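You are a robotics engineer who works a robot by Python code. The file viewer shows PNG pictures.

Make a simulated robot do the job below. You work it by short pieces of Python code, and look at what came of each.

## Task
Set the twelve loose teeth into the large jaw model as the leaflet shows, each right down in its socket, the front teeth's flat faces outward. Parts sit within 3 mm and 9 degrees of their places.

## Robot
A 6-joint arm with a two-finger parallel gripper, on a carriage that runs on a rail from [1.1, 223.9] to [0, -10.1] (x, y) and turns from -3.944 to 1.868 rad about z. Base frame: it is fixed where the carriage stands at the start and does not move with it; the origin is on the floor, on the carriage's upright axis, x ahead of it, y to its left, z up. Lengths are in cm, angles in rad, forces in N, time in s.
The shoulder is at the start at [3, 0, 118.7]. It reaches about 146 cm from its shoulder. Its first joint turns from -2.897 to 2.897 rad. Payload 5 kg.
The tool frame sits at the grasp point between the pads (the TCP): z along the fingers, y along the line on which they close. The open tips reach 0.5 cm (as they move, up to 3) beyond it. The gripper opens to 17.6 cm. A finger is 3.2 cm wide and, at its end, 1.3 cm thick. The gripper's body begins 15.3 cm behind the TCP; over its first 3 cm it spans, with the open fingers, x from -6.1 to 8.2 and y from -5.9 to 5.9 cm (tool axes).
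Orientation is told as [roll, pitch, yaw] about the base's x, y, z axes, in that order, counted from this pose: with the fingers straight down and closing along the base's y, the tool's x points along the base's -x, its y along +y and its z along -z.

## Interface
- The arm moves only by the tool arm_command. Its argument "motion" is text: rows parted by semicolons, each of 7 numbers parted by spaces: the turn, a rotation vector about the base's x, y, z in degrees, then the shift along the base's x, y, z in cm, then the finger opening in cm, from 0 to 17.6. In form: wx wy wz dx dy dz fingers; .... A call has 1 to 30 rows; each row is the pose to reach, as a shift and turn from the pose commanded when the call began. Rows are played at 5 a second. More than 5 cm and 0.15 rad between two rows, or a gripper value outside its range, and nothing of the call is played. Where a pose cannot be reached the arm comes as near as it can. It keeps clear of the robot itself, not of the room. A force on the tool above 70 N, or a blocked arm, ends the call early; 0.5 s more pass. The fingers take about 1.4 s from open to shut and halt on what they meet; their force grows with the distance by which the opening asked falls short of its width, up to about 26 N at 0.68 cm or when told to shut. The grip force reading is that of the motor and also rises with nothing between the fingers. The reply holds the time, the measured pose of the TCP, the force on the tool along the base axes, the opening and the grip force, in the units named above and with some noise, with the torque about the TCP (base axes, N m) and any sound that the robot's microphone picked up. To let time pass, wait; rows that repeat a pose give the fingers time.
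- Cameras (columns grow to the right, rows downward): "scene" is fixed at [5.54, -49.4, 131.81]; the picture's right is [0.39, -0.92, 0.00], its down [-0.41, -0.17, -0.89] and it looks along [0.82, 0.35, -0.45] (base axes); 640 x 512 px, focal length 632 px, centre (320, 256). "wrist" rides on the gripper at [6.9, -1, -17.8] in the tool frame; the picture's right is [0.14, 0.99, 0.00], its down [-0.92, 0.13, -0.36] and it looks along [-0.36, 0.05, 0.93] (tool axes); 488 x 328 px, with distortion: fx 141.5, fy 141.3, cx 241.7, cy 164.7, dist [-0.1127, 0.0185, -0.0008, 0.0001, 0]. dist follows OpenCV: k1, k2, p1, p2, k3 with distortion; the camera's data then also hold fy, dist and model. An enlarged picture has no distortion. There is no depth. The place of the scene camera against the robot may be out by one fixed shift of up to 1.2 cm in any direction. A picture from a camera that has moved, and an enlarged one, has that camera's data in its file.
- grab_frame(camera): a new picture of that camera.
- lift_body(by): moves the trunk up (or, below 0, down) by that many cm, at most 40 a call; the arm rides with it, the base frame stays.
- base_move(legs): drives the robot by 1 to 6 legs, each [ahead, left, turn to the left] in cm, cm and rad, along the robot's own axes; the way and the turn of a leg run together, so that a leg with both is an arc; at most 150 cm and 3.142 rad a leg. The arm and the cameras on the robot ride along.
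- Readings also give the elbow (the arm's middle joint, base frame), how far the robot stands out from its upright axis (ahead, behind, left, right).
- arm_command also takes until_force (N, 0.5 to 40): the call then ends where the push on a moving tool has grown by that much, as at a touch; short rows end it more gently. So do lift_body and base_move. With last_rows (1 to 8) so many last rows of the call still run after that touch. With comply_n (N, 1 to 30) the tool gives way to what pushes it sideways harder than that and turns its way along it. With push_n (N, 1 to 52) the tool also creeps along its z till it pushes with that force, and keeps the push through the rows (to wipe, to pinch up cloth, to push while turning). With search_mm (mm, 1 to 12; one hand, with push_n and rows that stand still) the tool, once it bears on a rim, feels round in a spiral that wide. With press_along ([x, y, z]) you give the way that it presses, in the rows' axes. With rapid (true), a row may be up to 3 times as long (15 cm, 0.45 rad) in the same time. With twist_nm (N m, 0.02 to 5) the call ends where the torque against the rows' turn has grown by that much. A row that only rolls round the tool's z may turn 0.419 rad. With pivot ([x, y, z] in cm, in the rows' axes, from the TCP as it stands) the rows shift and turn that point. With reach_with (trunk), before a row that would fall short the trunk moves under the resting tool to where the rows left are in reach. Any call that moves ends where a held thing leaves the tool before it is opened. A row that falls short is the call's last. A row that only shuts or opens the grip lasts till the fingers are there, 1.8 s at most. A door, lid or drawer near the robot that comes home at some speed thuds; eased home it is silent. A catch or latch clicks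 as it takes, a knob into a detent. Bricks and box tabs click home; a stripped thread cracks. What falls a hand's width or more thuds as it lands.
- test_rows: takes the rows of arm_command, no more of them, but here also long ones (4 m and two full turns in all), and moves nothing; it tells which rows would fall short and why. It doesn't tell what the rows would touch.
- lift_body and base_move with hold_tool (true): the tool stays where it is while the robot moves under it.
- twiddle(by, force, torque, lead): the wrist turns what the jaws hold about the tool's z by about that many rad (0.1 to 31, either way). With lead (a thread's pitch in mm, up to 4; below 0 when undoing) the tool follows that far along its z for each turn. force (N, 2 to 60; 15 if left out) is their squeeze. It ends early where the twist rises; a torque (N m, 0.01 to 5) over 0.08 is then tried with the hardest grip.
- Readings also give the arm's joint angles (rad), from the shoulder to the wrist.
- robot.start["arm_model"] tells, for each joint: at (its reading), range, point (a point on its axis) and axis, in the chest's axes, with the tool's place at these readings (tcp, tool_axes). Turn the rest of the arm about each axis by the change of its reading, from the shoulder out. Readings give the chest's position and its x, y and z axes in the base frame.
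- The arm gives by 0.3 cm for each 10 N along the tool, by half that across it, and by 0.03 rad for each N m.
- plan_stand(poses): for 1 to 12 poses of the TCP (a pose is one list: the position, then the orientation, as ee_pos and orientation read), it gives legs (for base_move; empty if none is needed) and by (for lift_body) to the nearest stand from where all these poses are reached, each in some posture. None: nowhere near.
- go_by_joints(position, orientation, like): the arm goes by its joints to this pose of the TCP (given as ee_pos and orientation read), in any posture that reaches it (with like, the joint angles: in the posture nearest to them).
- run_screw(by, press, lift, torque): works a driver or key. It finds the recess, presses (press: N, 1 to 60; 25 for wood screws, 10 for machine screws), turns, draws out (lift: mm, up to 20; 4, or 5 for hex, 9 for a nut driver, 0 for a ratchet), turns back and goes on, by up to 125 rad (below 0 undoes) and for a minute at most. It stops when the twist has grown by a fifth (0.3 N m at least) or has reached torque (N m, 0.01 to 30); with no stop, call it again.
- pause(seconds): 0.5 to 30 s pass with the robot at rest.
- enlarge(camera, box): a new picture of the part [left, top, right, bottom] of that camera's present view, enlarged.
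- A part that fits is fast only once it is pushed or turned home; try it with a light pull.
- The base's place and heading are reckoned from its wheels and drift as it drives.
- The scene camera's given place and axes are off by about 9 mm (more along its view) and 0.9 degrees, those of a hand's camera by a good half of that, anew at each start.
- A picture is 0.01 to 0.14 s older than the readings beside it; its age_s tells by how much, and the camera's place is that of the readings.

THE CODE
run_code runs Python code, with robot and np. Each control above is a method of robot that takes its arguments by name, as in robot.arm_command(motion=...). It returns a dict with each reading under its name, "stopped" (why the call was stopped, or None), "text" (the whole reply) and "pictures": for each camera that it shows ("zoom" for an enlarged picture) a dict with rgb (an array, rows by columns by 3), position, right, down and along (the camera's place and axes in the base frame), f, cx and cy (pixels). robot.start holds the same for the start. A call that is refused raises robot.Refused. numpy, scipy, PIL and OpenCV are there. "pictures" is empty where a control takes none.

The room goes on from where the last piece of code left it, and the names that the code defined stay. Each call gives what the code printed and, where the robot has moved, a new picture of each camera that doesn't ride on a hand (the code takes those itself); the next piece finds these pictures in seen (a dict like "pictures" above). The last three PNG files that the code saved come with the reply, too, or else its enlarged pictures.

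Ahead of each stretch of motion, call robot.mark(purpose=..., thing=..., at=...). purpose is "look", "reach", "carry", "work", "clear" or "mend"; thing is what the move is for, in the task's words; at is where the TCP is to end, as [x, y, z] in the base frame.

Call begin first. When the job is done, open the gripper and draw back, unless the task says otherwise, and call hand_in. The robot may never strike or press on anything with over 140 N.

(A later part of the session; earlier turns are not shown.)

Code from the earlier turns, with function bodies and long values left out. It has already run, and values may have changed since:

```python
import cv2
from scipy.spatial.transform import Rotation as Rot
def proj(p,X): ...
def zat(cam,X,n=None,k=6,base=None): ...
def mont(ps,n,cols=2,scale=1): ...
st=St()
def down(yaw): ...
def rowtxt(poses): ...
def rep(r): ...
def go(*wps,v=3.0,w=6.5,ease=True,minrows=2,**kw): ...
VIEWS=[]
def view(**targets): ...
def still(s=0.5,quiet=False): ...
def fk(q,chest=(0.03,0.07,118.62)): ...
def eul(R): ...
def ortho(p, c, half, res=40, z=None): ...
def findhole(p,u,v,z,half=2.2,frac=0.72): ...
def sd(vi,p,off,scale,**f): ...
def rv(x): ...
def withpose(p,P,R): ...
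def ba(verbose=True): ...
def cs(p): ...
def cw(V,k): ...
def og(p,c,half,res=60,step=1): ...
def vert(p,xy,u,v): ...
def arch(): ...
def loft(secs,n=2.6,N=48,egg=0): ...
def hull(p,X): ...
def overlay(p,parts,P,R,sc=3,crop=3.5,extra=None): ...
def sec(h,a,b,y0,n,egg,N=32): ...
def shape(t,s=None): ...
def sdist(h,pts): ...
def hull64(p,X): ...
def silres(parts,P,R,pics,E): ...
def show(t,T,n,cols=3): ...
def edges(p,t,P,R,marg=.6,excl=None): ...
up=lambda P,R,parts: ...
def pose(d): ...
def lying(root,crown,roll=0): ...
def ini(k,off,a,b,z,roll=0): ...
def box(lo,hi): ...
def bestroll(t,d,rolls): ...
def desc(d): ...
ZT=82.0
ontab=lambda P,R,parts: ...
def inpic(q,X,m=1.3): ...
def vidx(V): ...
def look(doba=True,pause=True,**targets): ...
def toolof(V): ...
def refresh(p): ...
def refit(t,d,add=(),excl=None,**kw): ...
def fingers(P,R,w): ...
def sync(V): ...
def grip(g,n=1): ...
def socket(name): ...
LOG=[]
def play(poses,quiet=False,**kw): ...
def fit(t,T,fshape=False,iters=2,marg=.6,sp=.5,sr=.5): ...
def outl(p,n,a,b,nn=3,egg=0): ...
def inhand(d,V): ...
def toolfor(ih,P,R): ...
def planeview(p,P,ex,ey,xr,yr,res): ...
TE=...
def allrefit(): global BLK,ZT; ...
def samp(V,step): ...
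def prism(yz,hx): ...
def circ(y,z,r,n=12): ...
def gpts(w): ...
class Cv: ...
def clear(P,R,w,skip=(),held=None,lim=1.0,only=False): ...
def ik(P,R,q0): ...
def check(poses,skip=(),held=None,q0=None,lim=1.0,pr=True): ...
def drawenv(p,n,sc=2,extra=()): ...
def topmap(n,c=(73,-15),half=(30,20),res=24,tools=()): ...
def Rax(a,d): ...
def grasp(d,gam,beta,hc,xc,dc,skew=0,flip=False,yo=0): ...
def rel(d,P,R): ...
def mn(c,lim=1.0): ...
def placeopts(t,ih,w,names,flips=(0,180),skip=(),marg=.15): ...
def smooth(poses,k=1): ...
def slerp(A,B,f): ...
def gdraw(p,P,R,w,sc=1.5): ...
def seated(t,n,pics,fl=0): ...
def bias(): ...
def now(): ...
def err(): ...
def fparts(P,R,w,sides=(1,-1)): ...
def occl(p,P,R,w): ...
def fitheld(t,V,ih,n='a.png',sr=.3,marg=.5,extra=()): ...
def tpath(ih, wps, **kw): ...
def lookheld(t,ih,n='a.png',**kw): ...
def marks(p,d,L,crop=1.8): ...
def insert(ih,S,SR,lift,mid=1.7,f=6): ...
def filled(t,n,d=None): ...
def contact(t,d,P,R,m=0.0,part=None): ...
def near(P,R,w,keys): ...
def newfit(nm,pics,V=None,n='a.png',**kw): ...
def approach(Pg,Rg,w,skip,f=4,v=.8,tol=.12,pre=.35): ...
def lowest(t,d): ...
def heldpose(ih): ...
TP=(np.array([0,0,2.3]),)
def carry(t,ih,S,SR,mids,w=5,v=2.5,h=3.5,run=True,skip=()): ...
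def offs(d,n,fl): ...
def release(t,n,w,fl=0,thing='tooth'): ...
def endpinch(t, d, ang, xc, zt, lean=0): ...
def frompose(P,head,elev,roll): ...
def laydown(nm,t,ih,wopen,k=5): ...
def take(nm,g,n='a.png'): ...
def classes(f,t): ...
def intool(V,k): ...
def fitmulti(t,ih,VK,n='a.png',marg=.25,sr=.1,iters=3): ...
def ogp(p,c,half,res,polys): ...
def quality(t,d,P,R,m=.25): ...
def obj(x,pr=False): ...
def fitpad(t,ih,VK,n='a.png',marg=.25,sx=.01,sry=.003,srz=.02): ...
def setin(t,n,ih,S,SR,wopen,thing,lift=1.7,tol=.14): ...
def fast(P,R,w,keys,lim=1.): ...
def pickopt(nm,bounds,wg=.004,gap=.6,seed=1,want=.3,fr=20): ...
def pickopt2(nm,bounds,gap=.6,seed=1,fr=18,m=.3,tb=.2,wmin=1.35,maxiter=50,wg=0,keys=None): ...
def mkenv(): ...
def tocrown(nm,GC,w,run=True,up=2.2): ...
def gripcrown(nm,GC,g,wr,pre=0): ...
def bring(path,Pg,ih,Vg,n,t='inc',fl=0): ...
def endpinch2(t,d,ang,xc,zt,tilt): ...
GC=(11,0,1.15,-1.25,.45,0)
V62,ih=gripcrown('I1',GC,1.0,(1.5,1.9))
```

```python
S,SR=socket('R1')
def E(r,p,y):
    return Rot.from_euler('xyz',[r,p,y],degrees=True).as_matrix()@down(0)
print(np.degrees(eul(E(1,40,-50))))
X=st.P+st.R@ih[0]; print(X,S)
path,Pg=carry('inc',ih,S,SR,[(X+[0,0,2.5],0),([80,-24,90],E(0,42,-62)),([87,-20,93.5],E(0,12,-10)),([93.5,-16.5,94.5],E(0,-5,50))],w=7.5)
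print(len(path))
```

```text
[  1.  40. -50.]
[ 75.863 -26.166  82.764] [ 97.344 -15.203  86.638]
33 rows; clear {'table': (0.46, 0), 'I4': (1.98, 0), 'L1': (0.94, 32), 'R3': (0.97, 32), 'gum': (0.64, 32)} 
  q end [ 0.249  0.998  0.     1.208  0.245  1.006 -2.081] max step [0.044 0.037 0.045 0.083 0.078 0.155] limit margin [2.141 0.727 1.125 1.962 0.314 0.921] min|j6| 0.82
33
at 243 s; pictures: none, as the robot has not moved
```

```python
path,Pg=carry('inc',ih,S,SR,[(X+[0,0,2.5],E(1,72,-90)),([80,-24,90],E(0,42,-60)),([87,-20,93.5],E(0,14,-8)),([93.5,-16.5,94.5],E(0,-3,48))],w=8.3)
if len(path)<=30:
    V63,ih=bring(path,Pg,ih,V62,'R1')
```

```text
30 rows; clear {'table': (0.45, 0), 'L1': (0.94, 29), 'R3': (0.97, 29), 'gum': (0.64, 29)} 
  q end [ 0.249  0.998  0.     1.208  0.245  1.006 -2.081] max step [0.048 0.036 0.046 0.089 0.077 0.171] limit margin [2.141 0.727 1.106 1.963 0.323 0.921] min|j6| 0.84
would fall short: row 27, 28, 29, 30 (row 27: joint 5 at its end (1 is at the shoulder); short by 0.9 cm and 5.009 rad; another posture of the arm reaches the last pose; with reach_with the robot looks for a place from which the rows are in reach)
t 249.6 pos [97.42, -16.8, 93.25] ori [-0.024, -0.215, 1.699] F [0.8, 0.7, -0.2] T [-0.02, -0.03, 0.0] w 1.8 gf 19.8 stop None {}
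   err [-0.1    0.088 -0.007] q [0.248, 0.998, 0.0, 1.208, 0.246, 1.009, -2.084]
view 63 ['b00', 'b02', 'b11', 'b12', 'b13', 'b20', 'b21', 'b22', 'b03', 'b23'] tool [ 97.435 -16.818  93.28 ] -read [-0.005 -0.038  0.03 ] -cmd [-0.085  0.07   0.023] rot-cmd [0.032 0.126 0.228] zb 85.61
multi cost 0.285 shift in tool [-0.002  0.001  0.003] turn in tooth axes [-0.2  0.2  1. ]
to socket [-0.097  0.07   3.52 ] [0.221 0.285 1.214]
at 250 s; pictures: scene, a.png
```

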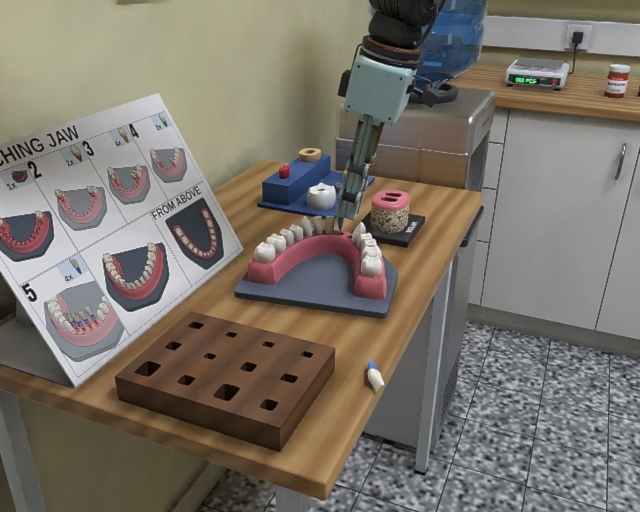

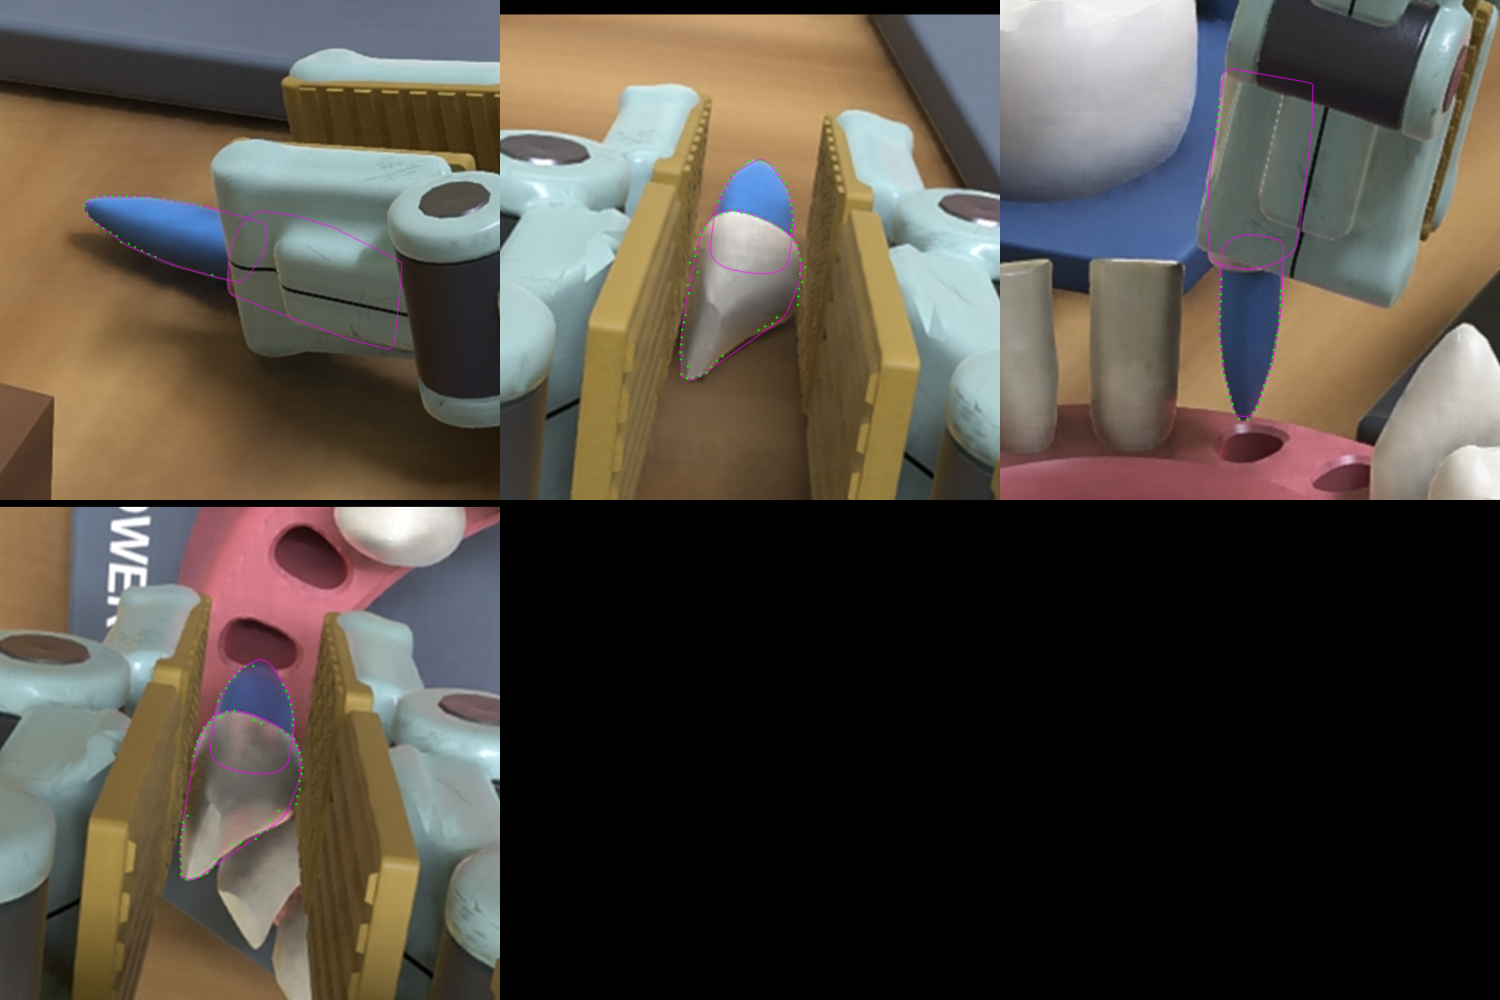

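```python
placeopts('inc',ih,st.last['grip_width'],['R1'],(0,),marg=.1)
V64=setin('inc','R1',ih,S,SR,2.35,'incisor',lift=1.87,tol=.12)
```

```text
R1 0 lift 1.7 {'R3': 0.13, 'L1': 0.95} eul [ -2. -12.  96.] q [ 0.25  1.03  1.23  0.25  0.95 -2.08]
t 251.2 pos [97.5, -16.97, 91.52] ori [-0.025, -0.208, 1.679] F [-2.9, 1.4, 1.4] T [0.09, 0.09, 0.03] w 1.8 gf 19.6 stop None {}
   err [-0.03  -0.047 -0.102] q [0.248, 1.012, 0.0, 1.216, 0.246, 0.976, -2.068]
  offset [ 0.016 -0.127  1.784]
[ 0.007 -0.129  1.783]
t 252.0 pos [97.56, -16.77, 91.42] ori [-0.031, -0.204, 1.681] F [0.2, -0.2, -0.5] T [-0.02, -0.04, 0.03] w 1.8 gf 19.5 stop None {}
   err [ 0.035  0.062 -0.202] q [0.246, 1.007, 0.0, 1.227, 0.248, 0.963, -2.068]
[0.085 0.06  1.676]
t 252.8 pos [97.56, -16.76, 91.43] ori [-0.031, -0.204, 1.681] F [-0.1, -0.2, -0.3] T [-0.02, 0.02, 0.0] w 2.39 gf 0.1 stop None {'mean force': [-0.1, -0.33, 0.04]}
   err [ 0.035  0.072 -0.192] q [0.246, 1.007, 0.0, 1.227, 0.248, 0.963, -2.068]
view 64 ['b00', 'b02', 'b11', 'b12', 'b20', 'b21', 'b22', 'b03', 'b13', 'b23'] tool [ 97.523 -16.777  91.518] -read [-0.037 -0.017  0.088] -cmd [-0.002  0.055 -0.105] rot-cmd [-0.21  -0.175 -0.028] zb 85.61
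R1 cost 0.586 off [-0.04  -0.     0.123] rot [ 0.1  0.2 -2.3]
at 253 s; pictures: scene, a.png
```

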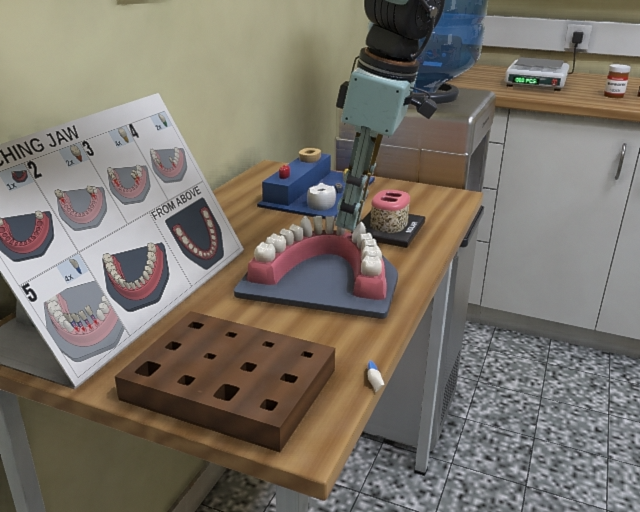

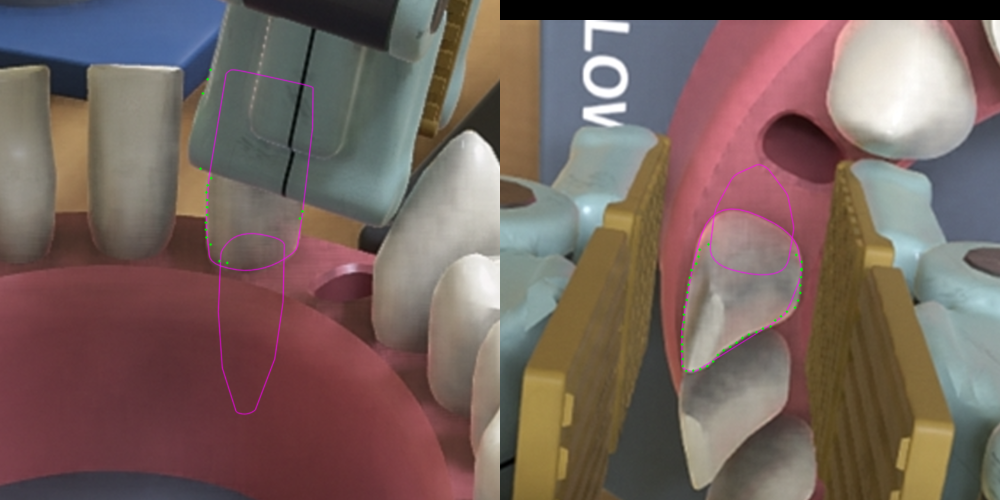

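```python
filled('inc','R1')
t,I4=TE['I4']; print(desc(I4), len(I4['pics']))
z=zat('scene',I4['P']); 
for G in [(8,-33,1.0,-1.27,.42),(8,-38,1.0,-1.27,.42),(11,-33,1.1,-1.27,.45),(5,-35,1.1,-1.25,.45),(8,-28,1.1,-1.25,.45),(8,-35,1.1,-1.2,.42)]:
    Pg,Rg=grasp(I4,*G); print(G,Pg.round(2),np.degrees(eul(Rg)).round(0),[clear(Pg,Rg,w,lim=3) for w in (1.8,2.2,2.4)],quality(t,I4,Pg,Rg))
    print(ik(Pg,Rg,[.98,1.2,0,2.09,1.67,1.385,.45]))
    placeopts('inc',rel(I4,Pg,Rg),1.8,['R2'],(0,),marg=.1)
```

```text
(array([ 67.28, -31.29,  82.88]), 'head', -154.6, 'elev', 4.7, 'roll', -37.7) 5
(8, -33, 1.0, -1.27, 0.42) [ 64.84 -33.4   84.48] [-70.  55. 136.] [{'table': 0.04, 'I4': 0.06}, {'table': 0.03, 'I4': 0.26}, {'table': 0.11, 'I4': 0.35}] {'w': np.float64(1.677451342015429), 'loss': np.float64(0.03188526581402917), 'fric': np.float64(5.293327692612164), 'yc': np.float64(0.005666639208625479), 'c': (array([-0.22,  0.83,  0.83]), array([ 0.07, -0.8 ,  0.83]))}
[0.978 1.195 0.    2.088 1.671 1.384 0.444]
R2 0 lift 1.2 {'R3': 0.95, 'L1': 0.24, 'R1': 0.13} eul [   0.   -8. -107.] q [ 0.12  1.01  1.26 -0.17  0.91  1.87]
(8, -38, 1.0, -1.27, 0.42) [ 64.88 -33.51  84.4 ] [-73.  50. 134.] [{'table': -0.01, 'I4': 0.07}, {'table': -0.04, 'I4': 0.27}, {'table': 0.03, 'I4': 0.37}] {'w': np.float64(1.6763695538417909), 'loss': np.float64(0.0356966580835274), 'fric': np.float64(1.9819269853000727), 'yc': np.float64(0.004056235964978672), 'c': (array([0.  , 0.84, 0.83]), array([-0.07, -0.8 ,  0.83]))}
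[0.979 1.2   0.    2.075 1.657 1.389 0.54 ]
R2 0 lift 1.5 {'L1': 0.24, 'R1': 0.11} eul [   0.   -8. -112.] q [ 0.12  1.02  1.24 -0.17  0.93  1.95]
(11, -33, 1.1, -1.27, 0.45) [ 64.89 -33.45  84.57] [-66.  54. 141.] [{'table': 0.03, 'I4': 0.07}, {'table': 0.06, 'I4': 0.26}, {'table': 0.14, 'I4': 0.36}] {'w': np.float64(1.667544730202368), 'loss': np.float64(0.032532131543620224), 'fric': np.float64(5.951656770093409), 'yc': np.float64(0.010619945115154406), 'c': (array([-0.22,  0.83,  0.9 ]), array([ 0.08, -0.79,  0.9 ]))}
[0.973 1.17  0.    2.08  1.644 1.335 0.483]
R2 0 lift 1.2 {'R3': 0.97, 'L1': 0.28, 'R1': 0.1} eul [   0.  -11. -107.] q [ 0.1   1.02  1.24 -0.23  0.93  1.92]
(5, -35, 1.1, -1.25, 0.45) [ 64.68 -33.44  84.35] [-75.  54. 130.] [{'table': 0.02, 'I4': 0.07}, {'table': 0.02, 'I4': 0.27}, {'table': 0.1, 'I4': 0.37}] {'w': np.float64(1.6641835113379875), 'loss': np.float64(0.03333847030496728), 'fric': np.float64(2.8534925632990262), 'yc': np.float64(0.00845089198454474), 'c': (array([0.  , 0.84, 0.97]), array([ 0.03, -0.79,  0.9 ]))}
[0.984 1.222 0.    2.091 1.689 1.435 0.444]
R2 0 lift 1.1 {'R3': 0.96, 'L1': 0.22, 'R1': 0.11} eul [   0.   -5. -109.] q [ 0.14  1.    1.26 -0.11  0.9   1.84]
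(8, -28, 1.1, -1.25, 0.45) [ 64.72 -33.31  84.54] [-66.  59. 140.] [{'table': 0.08, 'I4': 0.06}, {'table': 0.12, 'I4': 0.26}, {'table': 0.2, 'I4': 0.36}] {'w': np.float64(1.6777893148687029), 'loss': np.float64(0.03226320765113799), 'fric': np.float64(4.043985801388585), 'yc': np.float64(0.014694314572298584), 'c': (array([-0.22,  0.83,  0.9 ]), array([ 0.16, -0.78,  0.94]))}
[0.978 1.191 0.    2.1   1.684 1.38  0.347]
R2 0 lift 2.0 {'L1': 0.68, 'R1': 0.1} eul [   0.   -8. -102.] q [ 0.12  1.    1.27 -0.18  0.89  1.79]
(8, -35, 1.1, -1.2, 0.42) [ 64.74 -33.46  84.4 ] [-71.  53. 135.] [{'table': -0.03, 'I4': 0.06}, {'table': 0.02, 'I4': 0.26}, {'table': 0.09, 'I4': 0.36}] {'w': np.float64(1.6641835113379875), 'loss': np.float64(0.043377518587888186), 'fric': np.float64(1.4854180120058669), 'yc': np.float64(0.008450891984549513), 'c': (array([0.  , 0.84, 0.97]), array([ 0.03, -0.78,  0.97]))}
[0.98  1.197 0.    2.083 1.664 1.385 0.481]
R2 0 lift 1.2 {'R3': 0.97, 'L1': 0.3, 'R1': 0.12} eul [   0.   -8. -109.] q [ 0.12  1.01  1.25 -0.17  0.92  1.9 ]
at 253 s; pictures: 766_zoom.png
```

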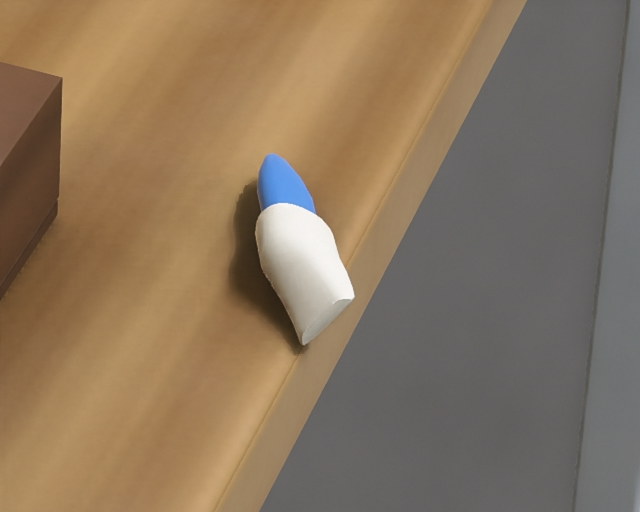

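```python
Qs=np.array([l[3]['joint angles'] for l in LOG]); print(Qs.min(0),Qs.max(0))
for l in LOG:
    q=l[3]['joint angles']
    if q[0]>.7: print(l[3]['time'] if 'time' in l[3] else '',l[3]['ee_pos'],q)
G4=(8,-33,1.05,-1.27,.42)
Pg,Rg=grasp(I4,*G4)
for w in (1.8,2.4,2.8,3.2,3.6): print(w,clear(Pg,Rg,w,lim=4))
```

```text
[-0.03   0.583  0.     0.44  -1.197  0.129 -2.084] [0.78  1.358 0.    2.36  1.834 1.841 2.779]
 [52.28, -32.16, 86.83] [0.78, 1.183, 0.0, 1.506, 0.365, 1.627, -0.084]
 [51.58, -30.35, 85.27] [0.771, 1.189, 0.0, 1.548, 0.372, 1.581, -0.098]
 [51.5, -30.12, 84.99] [0.77, 1.19, 0.0, 1.55, 0.372, 1.576, -0.098]
 [51.5, -30.11, 85.0] [0.77, 1.19, 0.0, 1.55, 0.372, 1.576, -0.098]
 [52.72, -31.45, 88.58] [0.77, 1.159, 0.0, 1.522, 0.372, 1.635, -0.077]
 [76.28, -30.63, 85.41] [0.737, 1.34, 0.0, 1.218, 0.929, 1.712, 0.464]
 [76.27, -30.05, 84.61] [0.733, 1.351, 0.0, 1.223, 0.939, 1.707, 0.459]
 [76.26, -30.04, 84.61] [0.733, 1.351, 0.0, 1.223, 0.939, 1.707, 0.459]
 [75.84, -30.31, 85.25] [0.723, 1.354, 0.0, 1.173, 0.881, 1.752, 0.466]
 [75.74, -30.42, 84.55] [0.723, 1.353, 0.0, 1.185, 0.88, 1.726, 0.461]
 [75.72, -30.38, 84.56] [0.723, 1.349, 0.0, 1.189, 0.878, 1.721, 0.463]
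 [75.84, -29.61, 85.43] [0.721, 1.325, 0.0, 1.239, 0.899, 1.695, 0.452]
 [75.43, -29.23, 84.53] [0.721, 1.333, 0.0, 1.243, 0.899, 1.684, 0.442]
 [75.43, -29.23, 84.54] [0.721, 1.332, 0.0, 1.243, 0.899, 1.684, 0.442]
1.8 {'table': 0.05, 'block': 3.66, 'I4': 0.07}
2.4 {'table': 0.13, 'block': 3.43, 'I4': 0.36}
2.8 {'table': 0.29, 'block': 3.27, 'I4': 0.55}
3.2 {'table': 0.44, 'block': 3.12, 'I4': 0.75}
3.6 {'table': 0.6, 'block': 2.96, 'I4': 0.95}
at 253 s; pictures: none, as the robot has not moved
```

```python
pts=[Pg-Rg[:,2]*s for s in (0,10,20,30,40,50)]
print(np.array(pts).round(1))
W=pts[4]; c=[]
for i,V in enumerate(VIEWS):
    b=V['base']; d=W-b['position']; c.append((d@b['along']/np.linalg.norm(d),i))
c.sort(reverse=True); print(c[:12])
ims=[]
for cc,i in c[:6]:
    b=VIEWS[i]['base']; im=np.ascontiguousarray(b['rgb']).copy()
    for X in pts+[np.r_[W[:2],z] for z in (0,30,60)]:
        d=X-b['position']
        if d@b['along']>.3*np.linalg.norm(d):
            u,v=proj(b,X); cv2.circle(im,(int(u),int(v)),3,(255,0,0) if X[2]>70 else (0,255,0),-1)
    ims.append(im)
mont(ims,'a.png',2,1.6)
```

```text
[[ 64.8 -33.4  84.5]
 [ 56.3 -38.3  86.5]
 [ 47.8 -43.2  88.4]
 [ 39.3 -48.   90.4]
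 [ 30.8 -52.9  92.4]
 [ 22.3 -57.8  94.4]]
[(np.float64(0.7987450459257734), 37), (np.float64(0.7853126207034951), 38), (np.float64(0.7524248634754094), 53), (np.float64(0.7502172036116478), 54), (np.float64(0.739647095138674), 31), (np.float64(0.7330202953394279), 32), (np.float64(0.7188040192599605), 47), (np.float64(0.7173821282391074), 15), (np.float64(0.7053216411488166), 48), (np.float64(0.6975742877007638), 9), (np.float64(0.6936562522254542), 10), (np.float64(0.6922501613436527), 11)]
at 253 s; pictures: a.png
```

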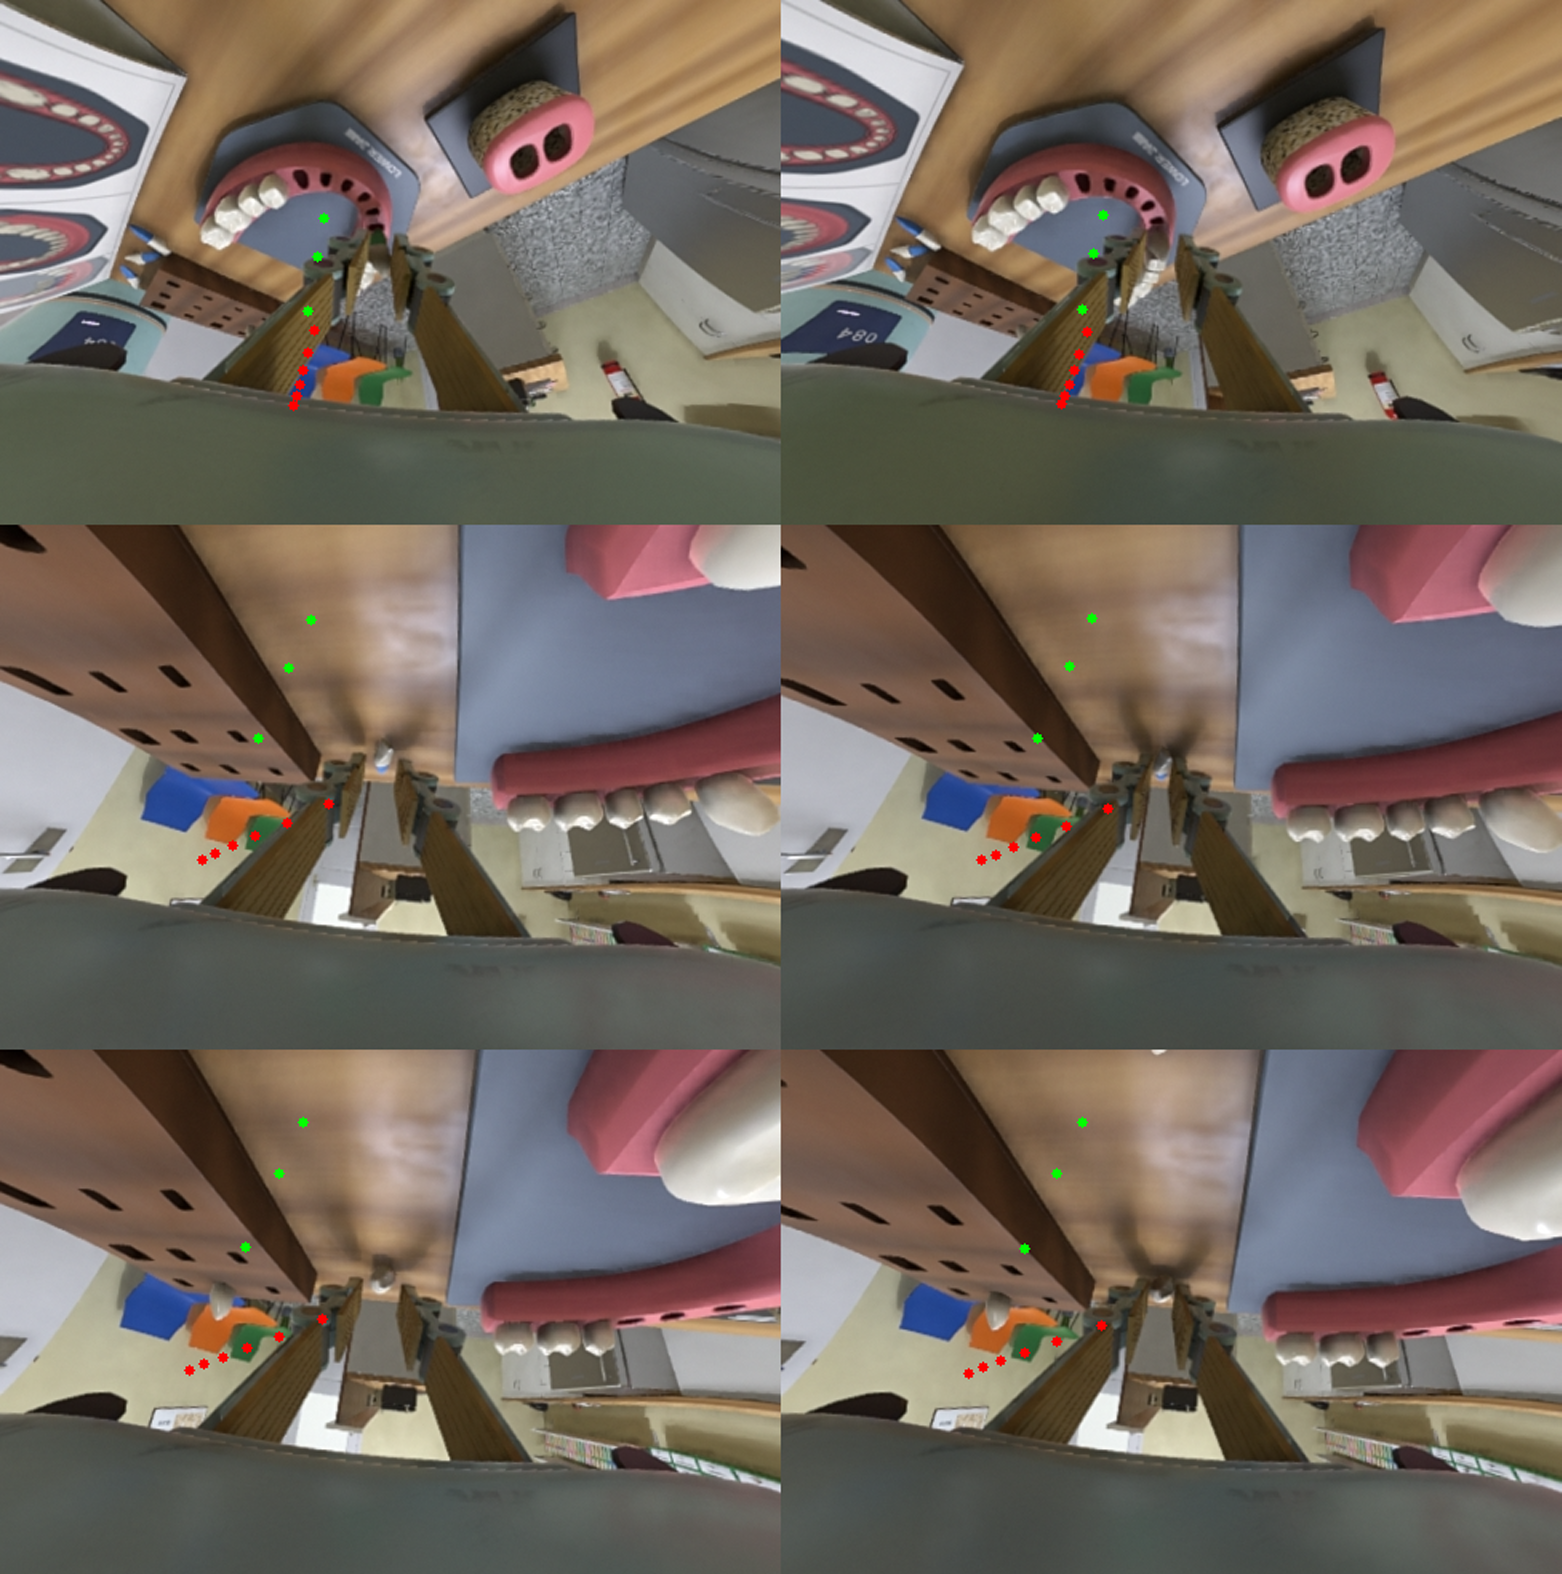

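```python
print(TP)
q0=np.array(st.last['joint angles']); q1=ik(Pg,Rg,[.98,1.2,0,2.09,1.67,1.385,.45])
Rq=lambda f: fk(q0+f*(q1-q0))[1]
for f in (.25,.5,.75): print(np.degrees(eul(Rq(f))).round(0), np.degrees(eul(slerp(st.R,Rg,f))).round(0))
print(np.degrees(Rot.from_matrix(Rg@st.R.T).magnitude()))
X0=st.P+st.R@TP[0]; X=Pg+Rg@TP[0]; ax=Rg[:,0]; print(X0,X,ax)
path=tpath(TP,[(X0+[0,0,3.2],None,None),(X0+[-3,-1.5,5.5],slerp(st.R,Rg,.12),None),((X+X0)/2+[0,0,7.5],slerp(st.R,Rg,.55),None),(X+ax*4.5,slerp(st.R,Rg,.96),None),(X+ax*2.5,Rg,None),(X+ax*1.2,Rg,None)],w=7)
path=[(P,R,st.g if i<5 else 3.2) for i,(P,R,g) in enumerate(path)]
Q=check(path,lim=3); print(Q[::3])
if len(path)<=30: print(robot.test_rows(motion=rowtxt(path))['text'])
```

```text
(array([0. , 0. , 2.3]),)
[ 32. -16.  30.] [-22.  -1. 113.]
[ 54.  18. -23.] [-39.  16. 125.]
[ 42.  65. -78.] [-54.  35. 134.]
109.29650840227443
[ 97.537 -16.352  89.373] [ 66.752 -32.304  84.031] [ 0.418 -0.399  0.816]
20 rows; clear {'gum': (2.24, 0), 'R4': (1.74, 0), 'R3': (0.46, 0), 'L2': (2.86, 0), 'L1': (1.06, 0), 'R1': (0.56, 0), 'I4': (0.92, 19), 'table': (1.14, 19)} 
  q end [ 0.976  1.178  0.     2.083  1.668  1.382 -5.818] max step [0.069 0.065 0.132 0.432 0.144 0.541] limit margin [ 1.886  0.881  0.345  0.755  0.625 -2.816] min|j6| 0.34
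[[ 0.246  1.007  0.     1.227  0.248  0.963 -2.068]
 [ 0.258  0.914  0.     1.342  0.267  0.877 -2.167]
 [ 0.317  0.766  0.     1.715  0.589  0.46  -2.778]
 [ 0.422  0.716  0.     2.002  1.718  0.391 -4.235]
 [ 0.581  0.774  0.     2.182  2.107  0.756 -5.048]
 [ 0.787  0.937  0.     2.212  1.977  1.11  -5.467]
 [ 0.957  1.121  0.     2.1    1.706  1.345 -5.741]]
would fall short: row 7, 8, 9, 10, 11, 12, 13, 14, 15, 16, 17, 18, 19, 20 (row 7: joint 6 at its end (1 is at the shoulder); short by 0.8 cm and 0.052 rad; another posture of the arm reaches the last pose; with reach_with the robot looks for a place from which the rows are in reach)
at 253 s; pictures: scene
```

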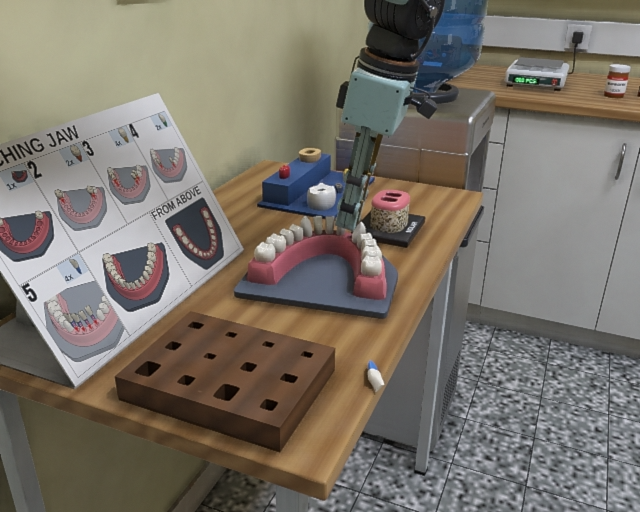

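```python
fs=np.linspace(0,1,8)
A=X0+[0,0,3.4]; B=X+ax*3.0
wps=[(A,None,None)]
for f in fs[1:-1]:
    wps.append((A+(B-A)*f+np.array([0,0,4.0])*np.sin(np.pi*f)**.7,Rq(f),None))
wps+=[(B,Rg,None),(X+ax*1.2,Rg,None)]
path=tpath(TP,wps,w=8.4)
path=[(P,R,st.g if i<5 else 3.2) for i,(P,R,g) in enumerate(path)]
Q=check(path,lim=4); print(Q[::3])
print(robot.test_rows(motion=rowtxt(path[:30]))['text'])
```

```text
35 rows; clear {'gum': (2.26, 0), 'R5': (3.2, 8), 'R4': (1.76, 0), 'R3': (0.47, 0), 'L2': (2.87, 0), 'L1': (1.07, 0), 'R1': (0.56, 0), 'R6': (3.0, 14), 'R7': (2.35, 16), 'I4': (0.92, 34), 'table': (1.14, 34), 'block': (3.6, 34)} 
  q end [0.976 1.178 0.    2.083 1.668 1.382 0.465] max step [0.025 0.018 0.048 0.063 0.059 0.101] limit margin [1.886 0.881 0.483 1.194 0.625 0.934] min|j6| 0.96
[[ 0.246  1.007  0.     1.227  0.248  0.963 -2.068]
 [ 0.266  0.986  0.     1.197  0.27   1.06  -1.972]
 [ 0.335  1.004  0.     1.172  0.383  1.189 -1.675]
 [ 0.406  1.025  0.     1.176  0.497  1.287 -1.377]
 [ 0.481  1.038  0.     1.223  0.619  1.34  -1.091]
 [ 0.555  1.047  0.     1.3    0.744  1.365 -0.817]
 [ 0.631  1.057  0.     1.398  0.873  1.376 -0.559]
 [ 0.705  1.062  0.     1.52   1.009  1.366 -0.32 ]
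 [ 0.778  1.072  0.     1.651  1.151  1.354 -0.099]
 [ 0.848  1.091  0.     1.785  1.303  1.353  0.103]
 [ 0.912  1.114  0.     1.923  1.466  1.355  0.292]
 [ 0.964  1.152  0.     2.058  1.644  1.378  0.471]]
would fall short: row 24, 25, 26, 27, 28, 29, 30 (row 24: joint 6 at its end (1 is at the shoulder); short by 0.8 cm and 2.67 rad; another posture of the arm reaches the last pose; with reach_with the robot looks for a place from which the rows are in reach)
at 253 s; pictures: scene
```

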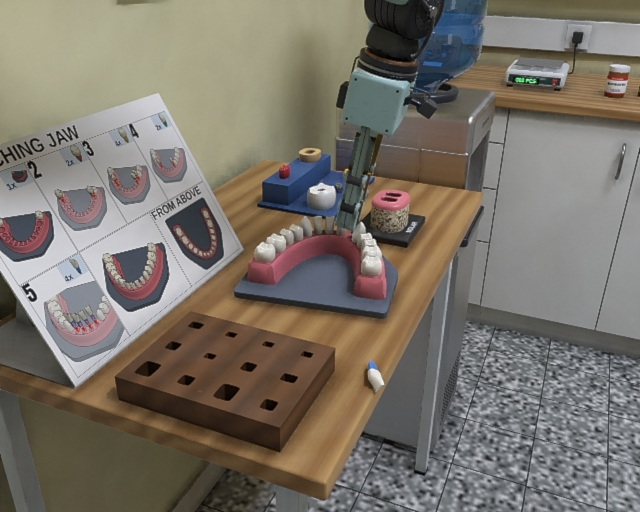

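```python
def rowtxt(poses):
    out=[]; prev=np.zeros(3)
    for P,R,g in poses:
        v=np.degrees(Rot.from_matrix(R@st.R.T).as_rotvec()); n=np.linalg.norm(v)
        if n>90:
            v2=v*(n-360)/n
            if np.linalg.norm(v2-prev)<np.linalg.norm(v-prev): v=v2
        prev=v; out.append(' '.join('%.3f'%x for x in (*v,*(P-st.P),g)))
    return '; '.join(out)
wps=[(A,None,None)]
for f in fs[1:-1]:
    wps.append((A+(B-A)*f+np.array([0,0,5.0])*np.sin(np.pi*f)**.7,Rq(f),None))
wps+=[(B,Rg,None),(X+ax*1.2,Rg,None)]
path=tpath(TP,wps,w=8.4)
path=[(P,R,st.g if i<5 else 3.2) for i,(P,R,g) in enumerate(path)]
Q=check(path,lim=4)
print(robot.test_rows(motion=rowtxt(path[:30]))['text'])
print(robot.test_rows(motion=rowtxt(path[5:]))['text'])
```

```text
35 rows; clear {'gum': (2.26, 0), 'R5': (3.75, 0), 'R4': (1.76, 0), 'R3': (0.47, 0), 'L2': (2.87, 0), 'L1': (1.07, 0), 'R1': (0.56, 0), 'R7': (3.21, 16), 'R6': (3.94, 14), 'I4': (0.92, 34), 'table': (1.14, 34), 'block': (3.6, 34)} 
  q end [0.976 1.178 0.    2.083 1.668 1.382 0.465] max step [0.025 0.018 0.048 0.063 0.06  0.102] limit margin [1.886 0.881 0.483 1.194 0.625 0.934] min|j6| 0.96
every row is in reach
every row is in reach
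at 253 s; pictures: scene
```

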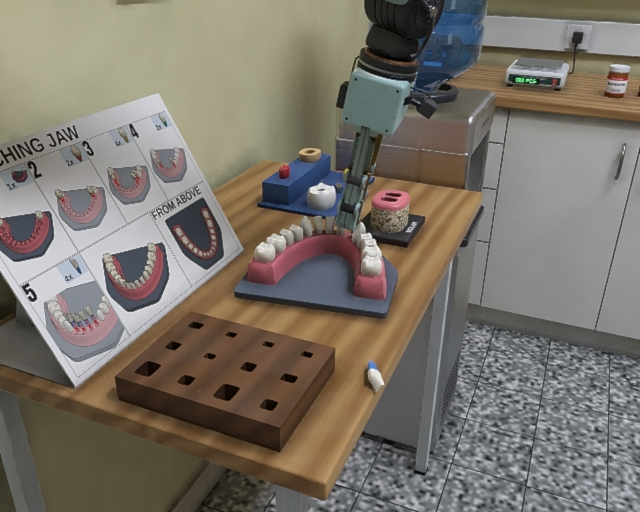

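```python
robot.mark(purpose='clear',thing='incisor',at=(st.P+[0,0,3.4]).tolist())
p1=path[:5]; p2=path[5:]
play(p1,quiet=True)
robot.mark(purpose='reach',thing='crown of the incisor',at=Pg.tolist())
r=play(p2)
V65=look(t=(*I4['P'],6)); V65['sc']=zat('scene',I4['P'])
print(refit('inc',I4,[cw(V65,'t'),cs(V65['sc'])],fparts(*toolof(V65),V65['w']),marg=.25),desc(I4)); mkenv()
show('inc',[dict(I4,pics=I4['pics'][-2:])],'b.png',2)
```

```text
t 260.7 pos [65.3, -33.87, 85.46] ori [-1.224, 0.956, 2.373] F [0.2, 0.4, -0.8] T [0.0, -0.03, -0.03] w 3.13 gf 0.2 stop None {}
   err [ 0.002  0.033 -0.005] q [0.974, 1.178, 0.0, 2.089, 1.677, 1.386, 0.457]
view 65 ['b13', 'b02', 'b03', 'b11'] tool [ 65.316 -33.802  85.611] -read [0.006 0.058 0.141] -cmd [0.018 0.101 0.146] rot-cmd [-0.029  0.097 -0.07 ] zb 85.6
0.483 (array([ 67.28, -31.29,  82.86]), 'head', -154.6, 'elev', 4.5, 'roll', -36.9)
at 261 s; pictures: scene, b.png
```

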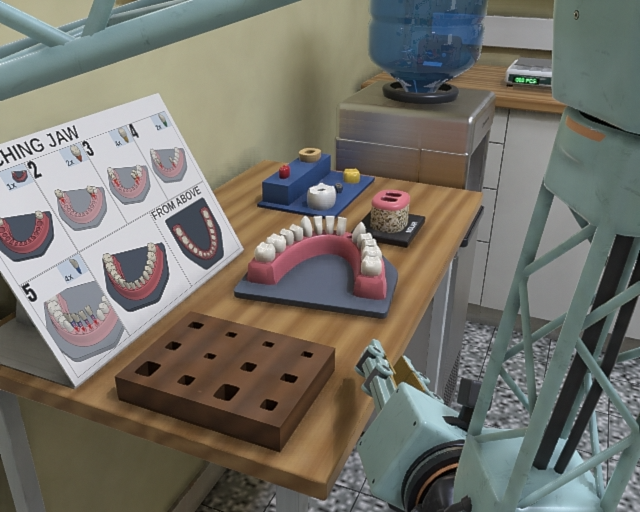

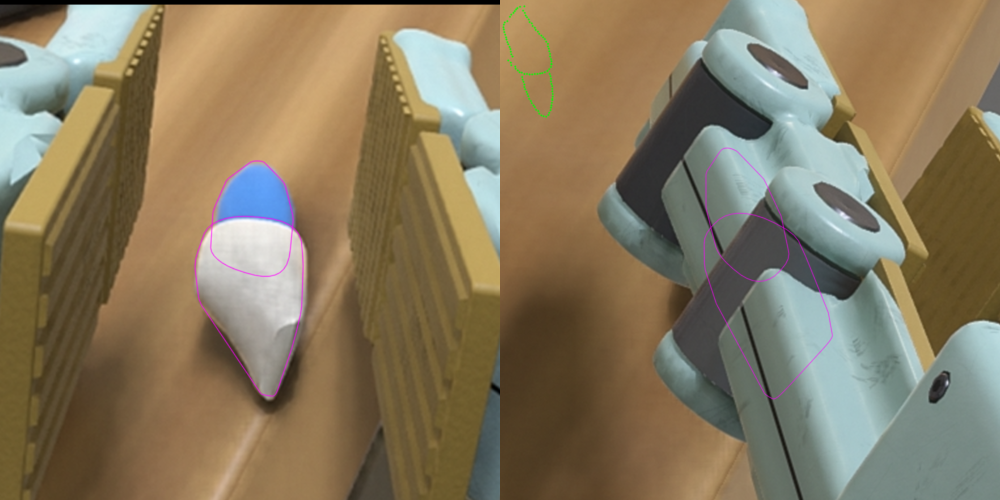

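```python
q=cw(V65,'t'); im=np.ascontiguousarray(q['rgb']).copy()
def line(im,q,A,B,col):
    uv=np.array([proj(q,A+(np.array(B)-np.array(A))*f) for f in np.linspace(0,1,10)]); cv2.polylines(im,[uv.round().astype(np.int32)],False,col,1)
line(im,q,np.array([60,-32.2,ZT]),[80,-32.2,ZT],(0,255,0)); line(im,q,np.array([60,-31.9,ZT]),[80,-31.9,ZT],(0,255,255)); line(im,q,np.array([60,-32.2,ZT-2.5]),[80,-32.2,ZT-2.5],(255,0,0))
mont([im,V65['base']],'a.png',2,1.5)
print(bias())
Pg,Rg=grasp(I4,*G4); print(Pg,quality('inc',I4,Pg,Rg),[clear(Pg,Rg,w) for w in (1.8,2.2,3.1)])
```

```text
[0.006 0.058 0.141]
[ 64.798 -33.436  84.45 ] {'w': np.float64(1.6757279428183613), 'loss': np.float64(0.04295187771025155), 'fric': np.float64(4.995583405932524), 'yc': np.float64(0.004408981896804998), 'c': (array([-0.22,  0.83,  0.9 ]), array([ 0.03, -0.79,  0.9 ]))} [{'table': 0.02, 'I4': 0.07}, {'table': 0.06, 'I4': 0.26}, {'table': 0.41, 'I4': 0.7}]
at 261 s; pictures: a.png
```

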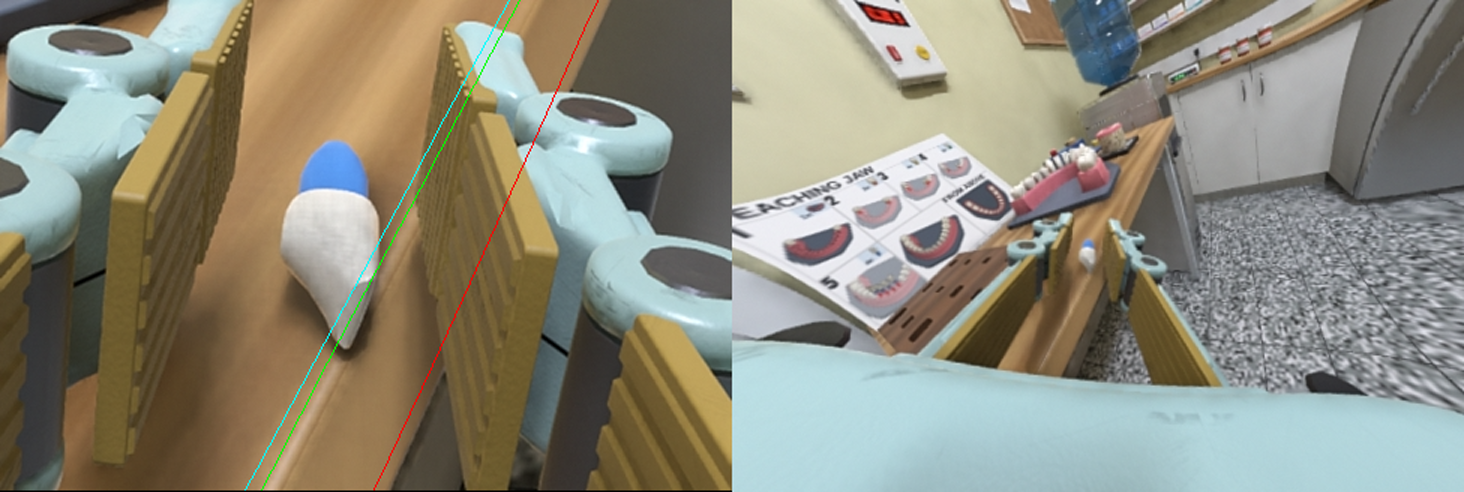

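```python
r=go((Pg-err(),Rg,None),v=.3,until_force=3)
print(now()[0]-Pg,Rg.T@(now()[0]-Pg))
V66=look(pause=False,t=(*I4['P'],6))
P_,R_=toolof(V66); print(R_.T@(P_-Pg),quality('inc',I4,P_,R_),[clear(P_,R_,w) for w in (1.8,2.2,3.1)])
d=dict(P=I4['P'].copy(),R=I4['R'].copy(),pics=[cw(V66,'t')],con=lambda P,R,parts:np.r_[(R_[:,2]@(P-I4['P']))/.02,Rot.from_matrix(R@I4['R'].T).as_rotvec()/.02]); print(fit('inc',[d],marg=.25),desc(d)); show('inc',[d],'a.png',2)
print('crown pt in tool',R_.T@(d['P']+d['R'][:,2]*.9-P_),quality('inc',d,P_,R_))
```

```text
t 262.9 pos [64.84, -33.6, 84.29] ori [-1.236, 0.961, 2.37] F [0.0, 0.0, 0.1] T [0.01, -0.01, 0.06] w 3.13 gf 0.1 stop None {}
   err [ 0.061 -0.063 -0.013] q [0.979, 1.204, 0.0, 2.082, 1.67, 1.393, 0.438]
[ 0.048 -0.106 -0.018] [ 0.048  0.108 -0.007]
view 66 ['b11', 'b12', 'b13', 'b21', 'b22', 'b23', 'b02', 'b03', 'b00'] tool [ 64.844 -33.553  84.264] -read [ 0.004  0.047 -0.026] -cmd [ 0.065 -0.016 -0.04 ] rot-cmd [ 0.036 -0.353 -0.067] zb 85.6
[-0.086  0.206  0.017] {'w': np.float64(1.6759616000775672), 'loss': np.float64(0.042076142156772356), 'fric': np.float64(5.378498416511071), 'yc': np.float64(-0.1994620865269054), 'c': (array([-0.22,  0.83,  0.83]), array([ 0.03, -0.79,  0.9 ]))} [{'table': 0.02, 'I4': -0.14}, {'table': 0.18, 'I4': 0.06}, {'table': 0.53, 'I4': 0.5}]
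0.254 (array([ 67.3 , -31.31,  82.88]), 'head', -154.4, 'elev', 4.6, 'roll', -37.5)
crown pt in tool [-1.143 -0.2    2.554] {'w': np.float64(1.6771603818183456), 'loss': np.float64(0.04240035098217976), 'fric': np.float64(6.0359600524363355), 'yc': np.float64(-0.19431846426921884), 'c': (array([-0.22,  0.83,  0.9 ]), array([ 0.08, -0.79,  0.9 ]))}
at 263 s; pictures: scene, a.png
```

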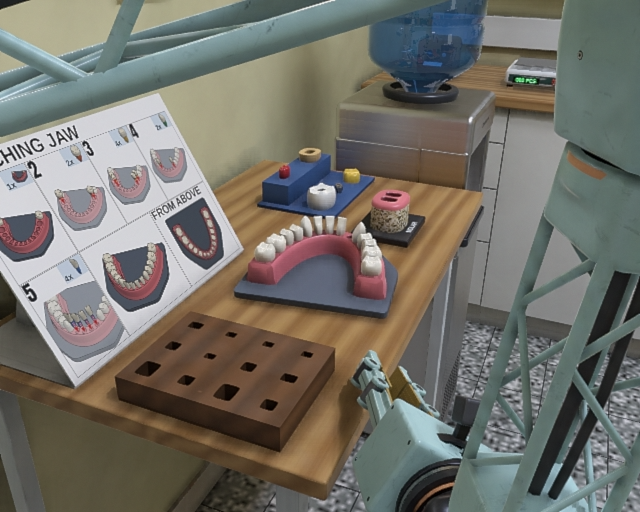

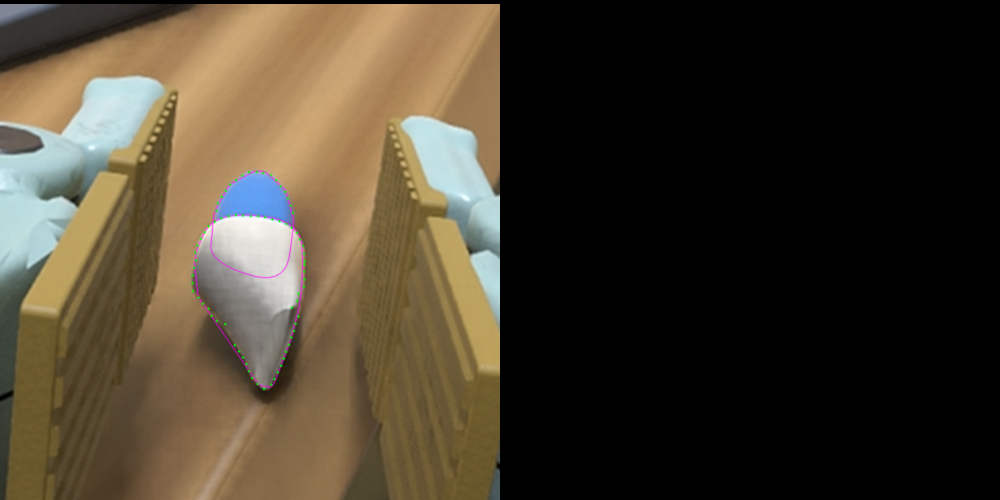

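```python
r=go((st.P+R_@[.08,-.2,0],None,None),v=.15,ease=False,until_force=3)
P2,R2=now(); qq=quality('inc',d,P2,R2); print(qq['yc'],R2.T@(d['P']+d['R'][:,2]*.9-P2))
if not r['stopped'] and -.1<qq['yc']<.15 and (R2.T@(d['P']+d['R'][:,2]*.9-P2))[0]>-1.35:
    r=grip(1.0); V67=look(pause=False,t=(*I4['P'],6))
    ih=fitmulti('inc',rel(d,*toolof(V67)),[(V67,'t')],marg=.3)
    print(ih[0],ih[0]+ih[1][:,2]*.9)
```

```text
t 263.6 pos [64.78, -33.42, 84.33] ori [-1.234, 0.959, 2.369] F [0.5, 0.0, -0.4] T [-0.02, 0.01, -0.05] w 3.13 gf 0.1 stop None {}
   err [ 0.033 -0.006 -0.147] q [0.979, 1.203, 0.0, 2.087, 1.672, 1.393, 0.435]
-0.014953173316008206 [-1.077 -0.021  2.525]
t 264.4 pos [64.76, -33.63, 84.25] ori [-1.226, 0.963, 2.366] F [2.1, -6.6, -0.2] T [-0.26, -0.01, -0.26] w 1.78 gf 18.6 stop None {'mean force': [1.87, -4.11, -1.22]}
   err [ 0.013 -0.216 -0.227] q [0.979, 1.203, 0.0, 2.087, 1.681, 1.391, 0.429]
view 67 ['b11', 'b12', 'b13', 'b20', 'b21', 'b22', 'b23', 'b02', 'b03', 'b00'] tool [ 64.81  -33.672  84.27 ] -read [ 0.05  -0.042  0.02 ] -cmd [ 0.062 -0.258 -0.208] rot-cmd [-0.283 -0.294 -0.523] zb 85.6
multi cost 0.368 shift in tool [0.166 0.225 0.364] turn in tooth axes [-4.4 -0.8  8.1]
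[-0.903 -0.088  3.894] [-1.007 -0.011  3.003]
at 264 s; pictures: scene, a.png
```

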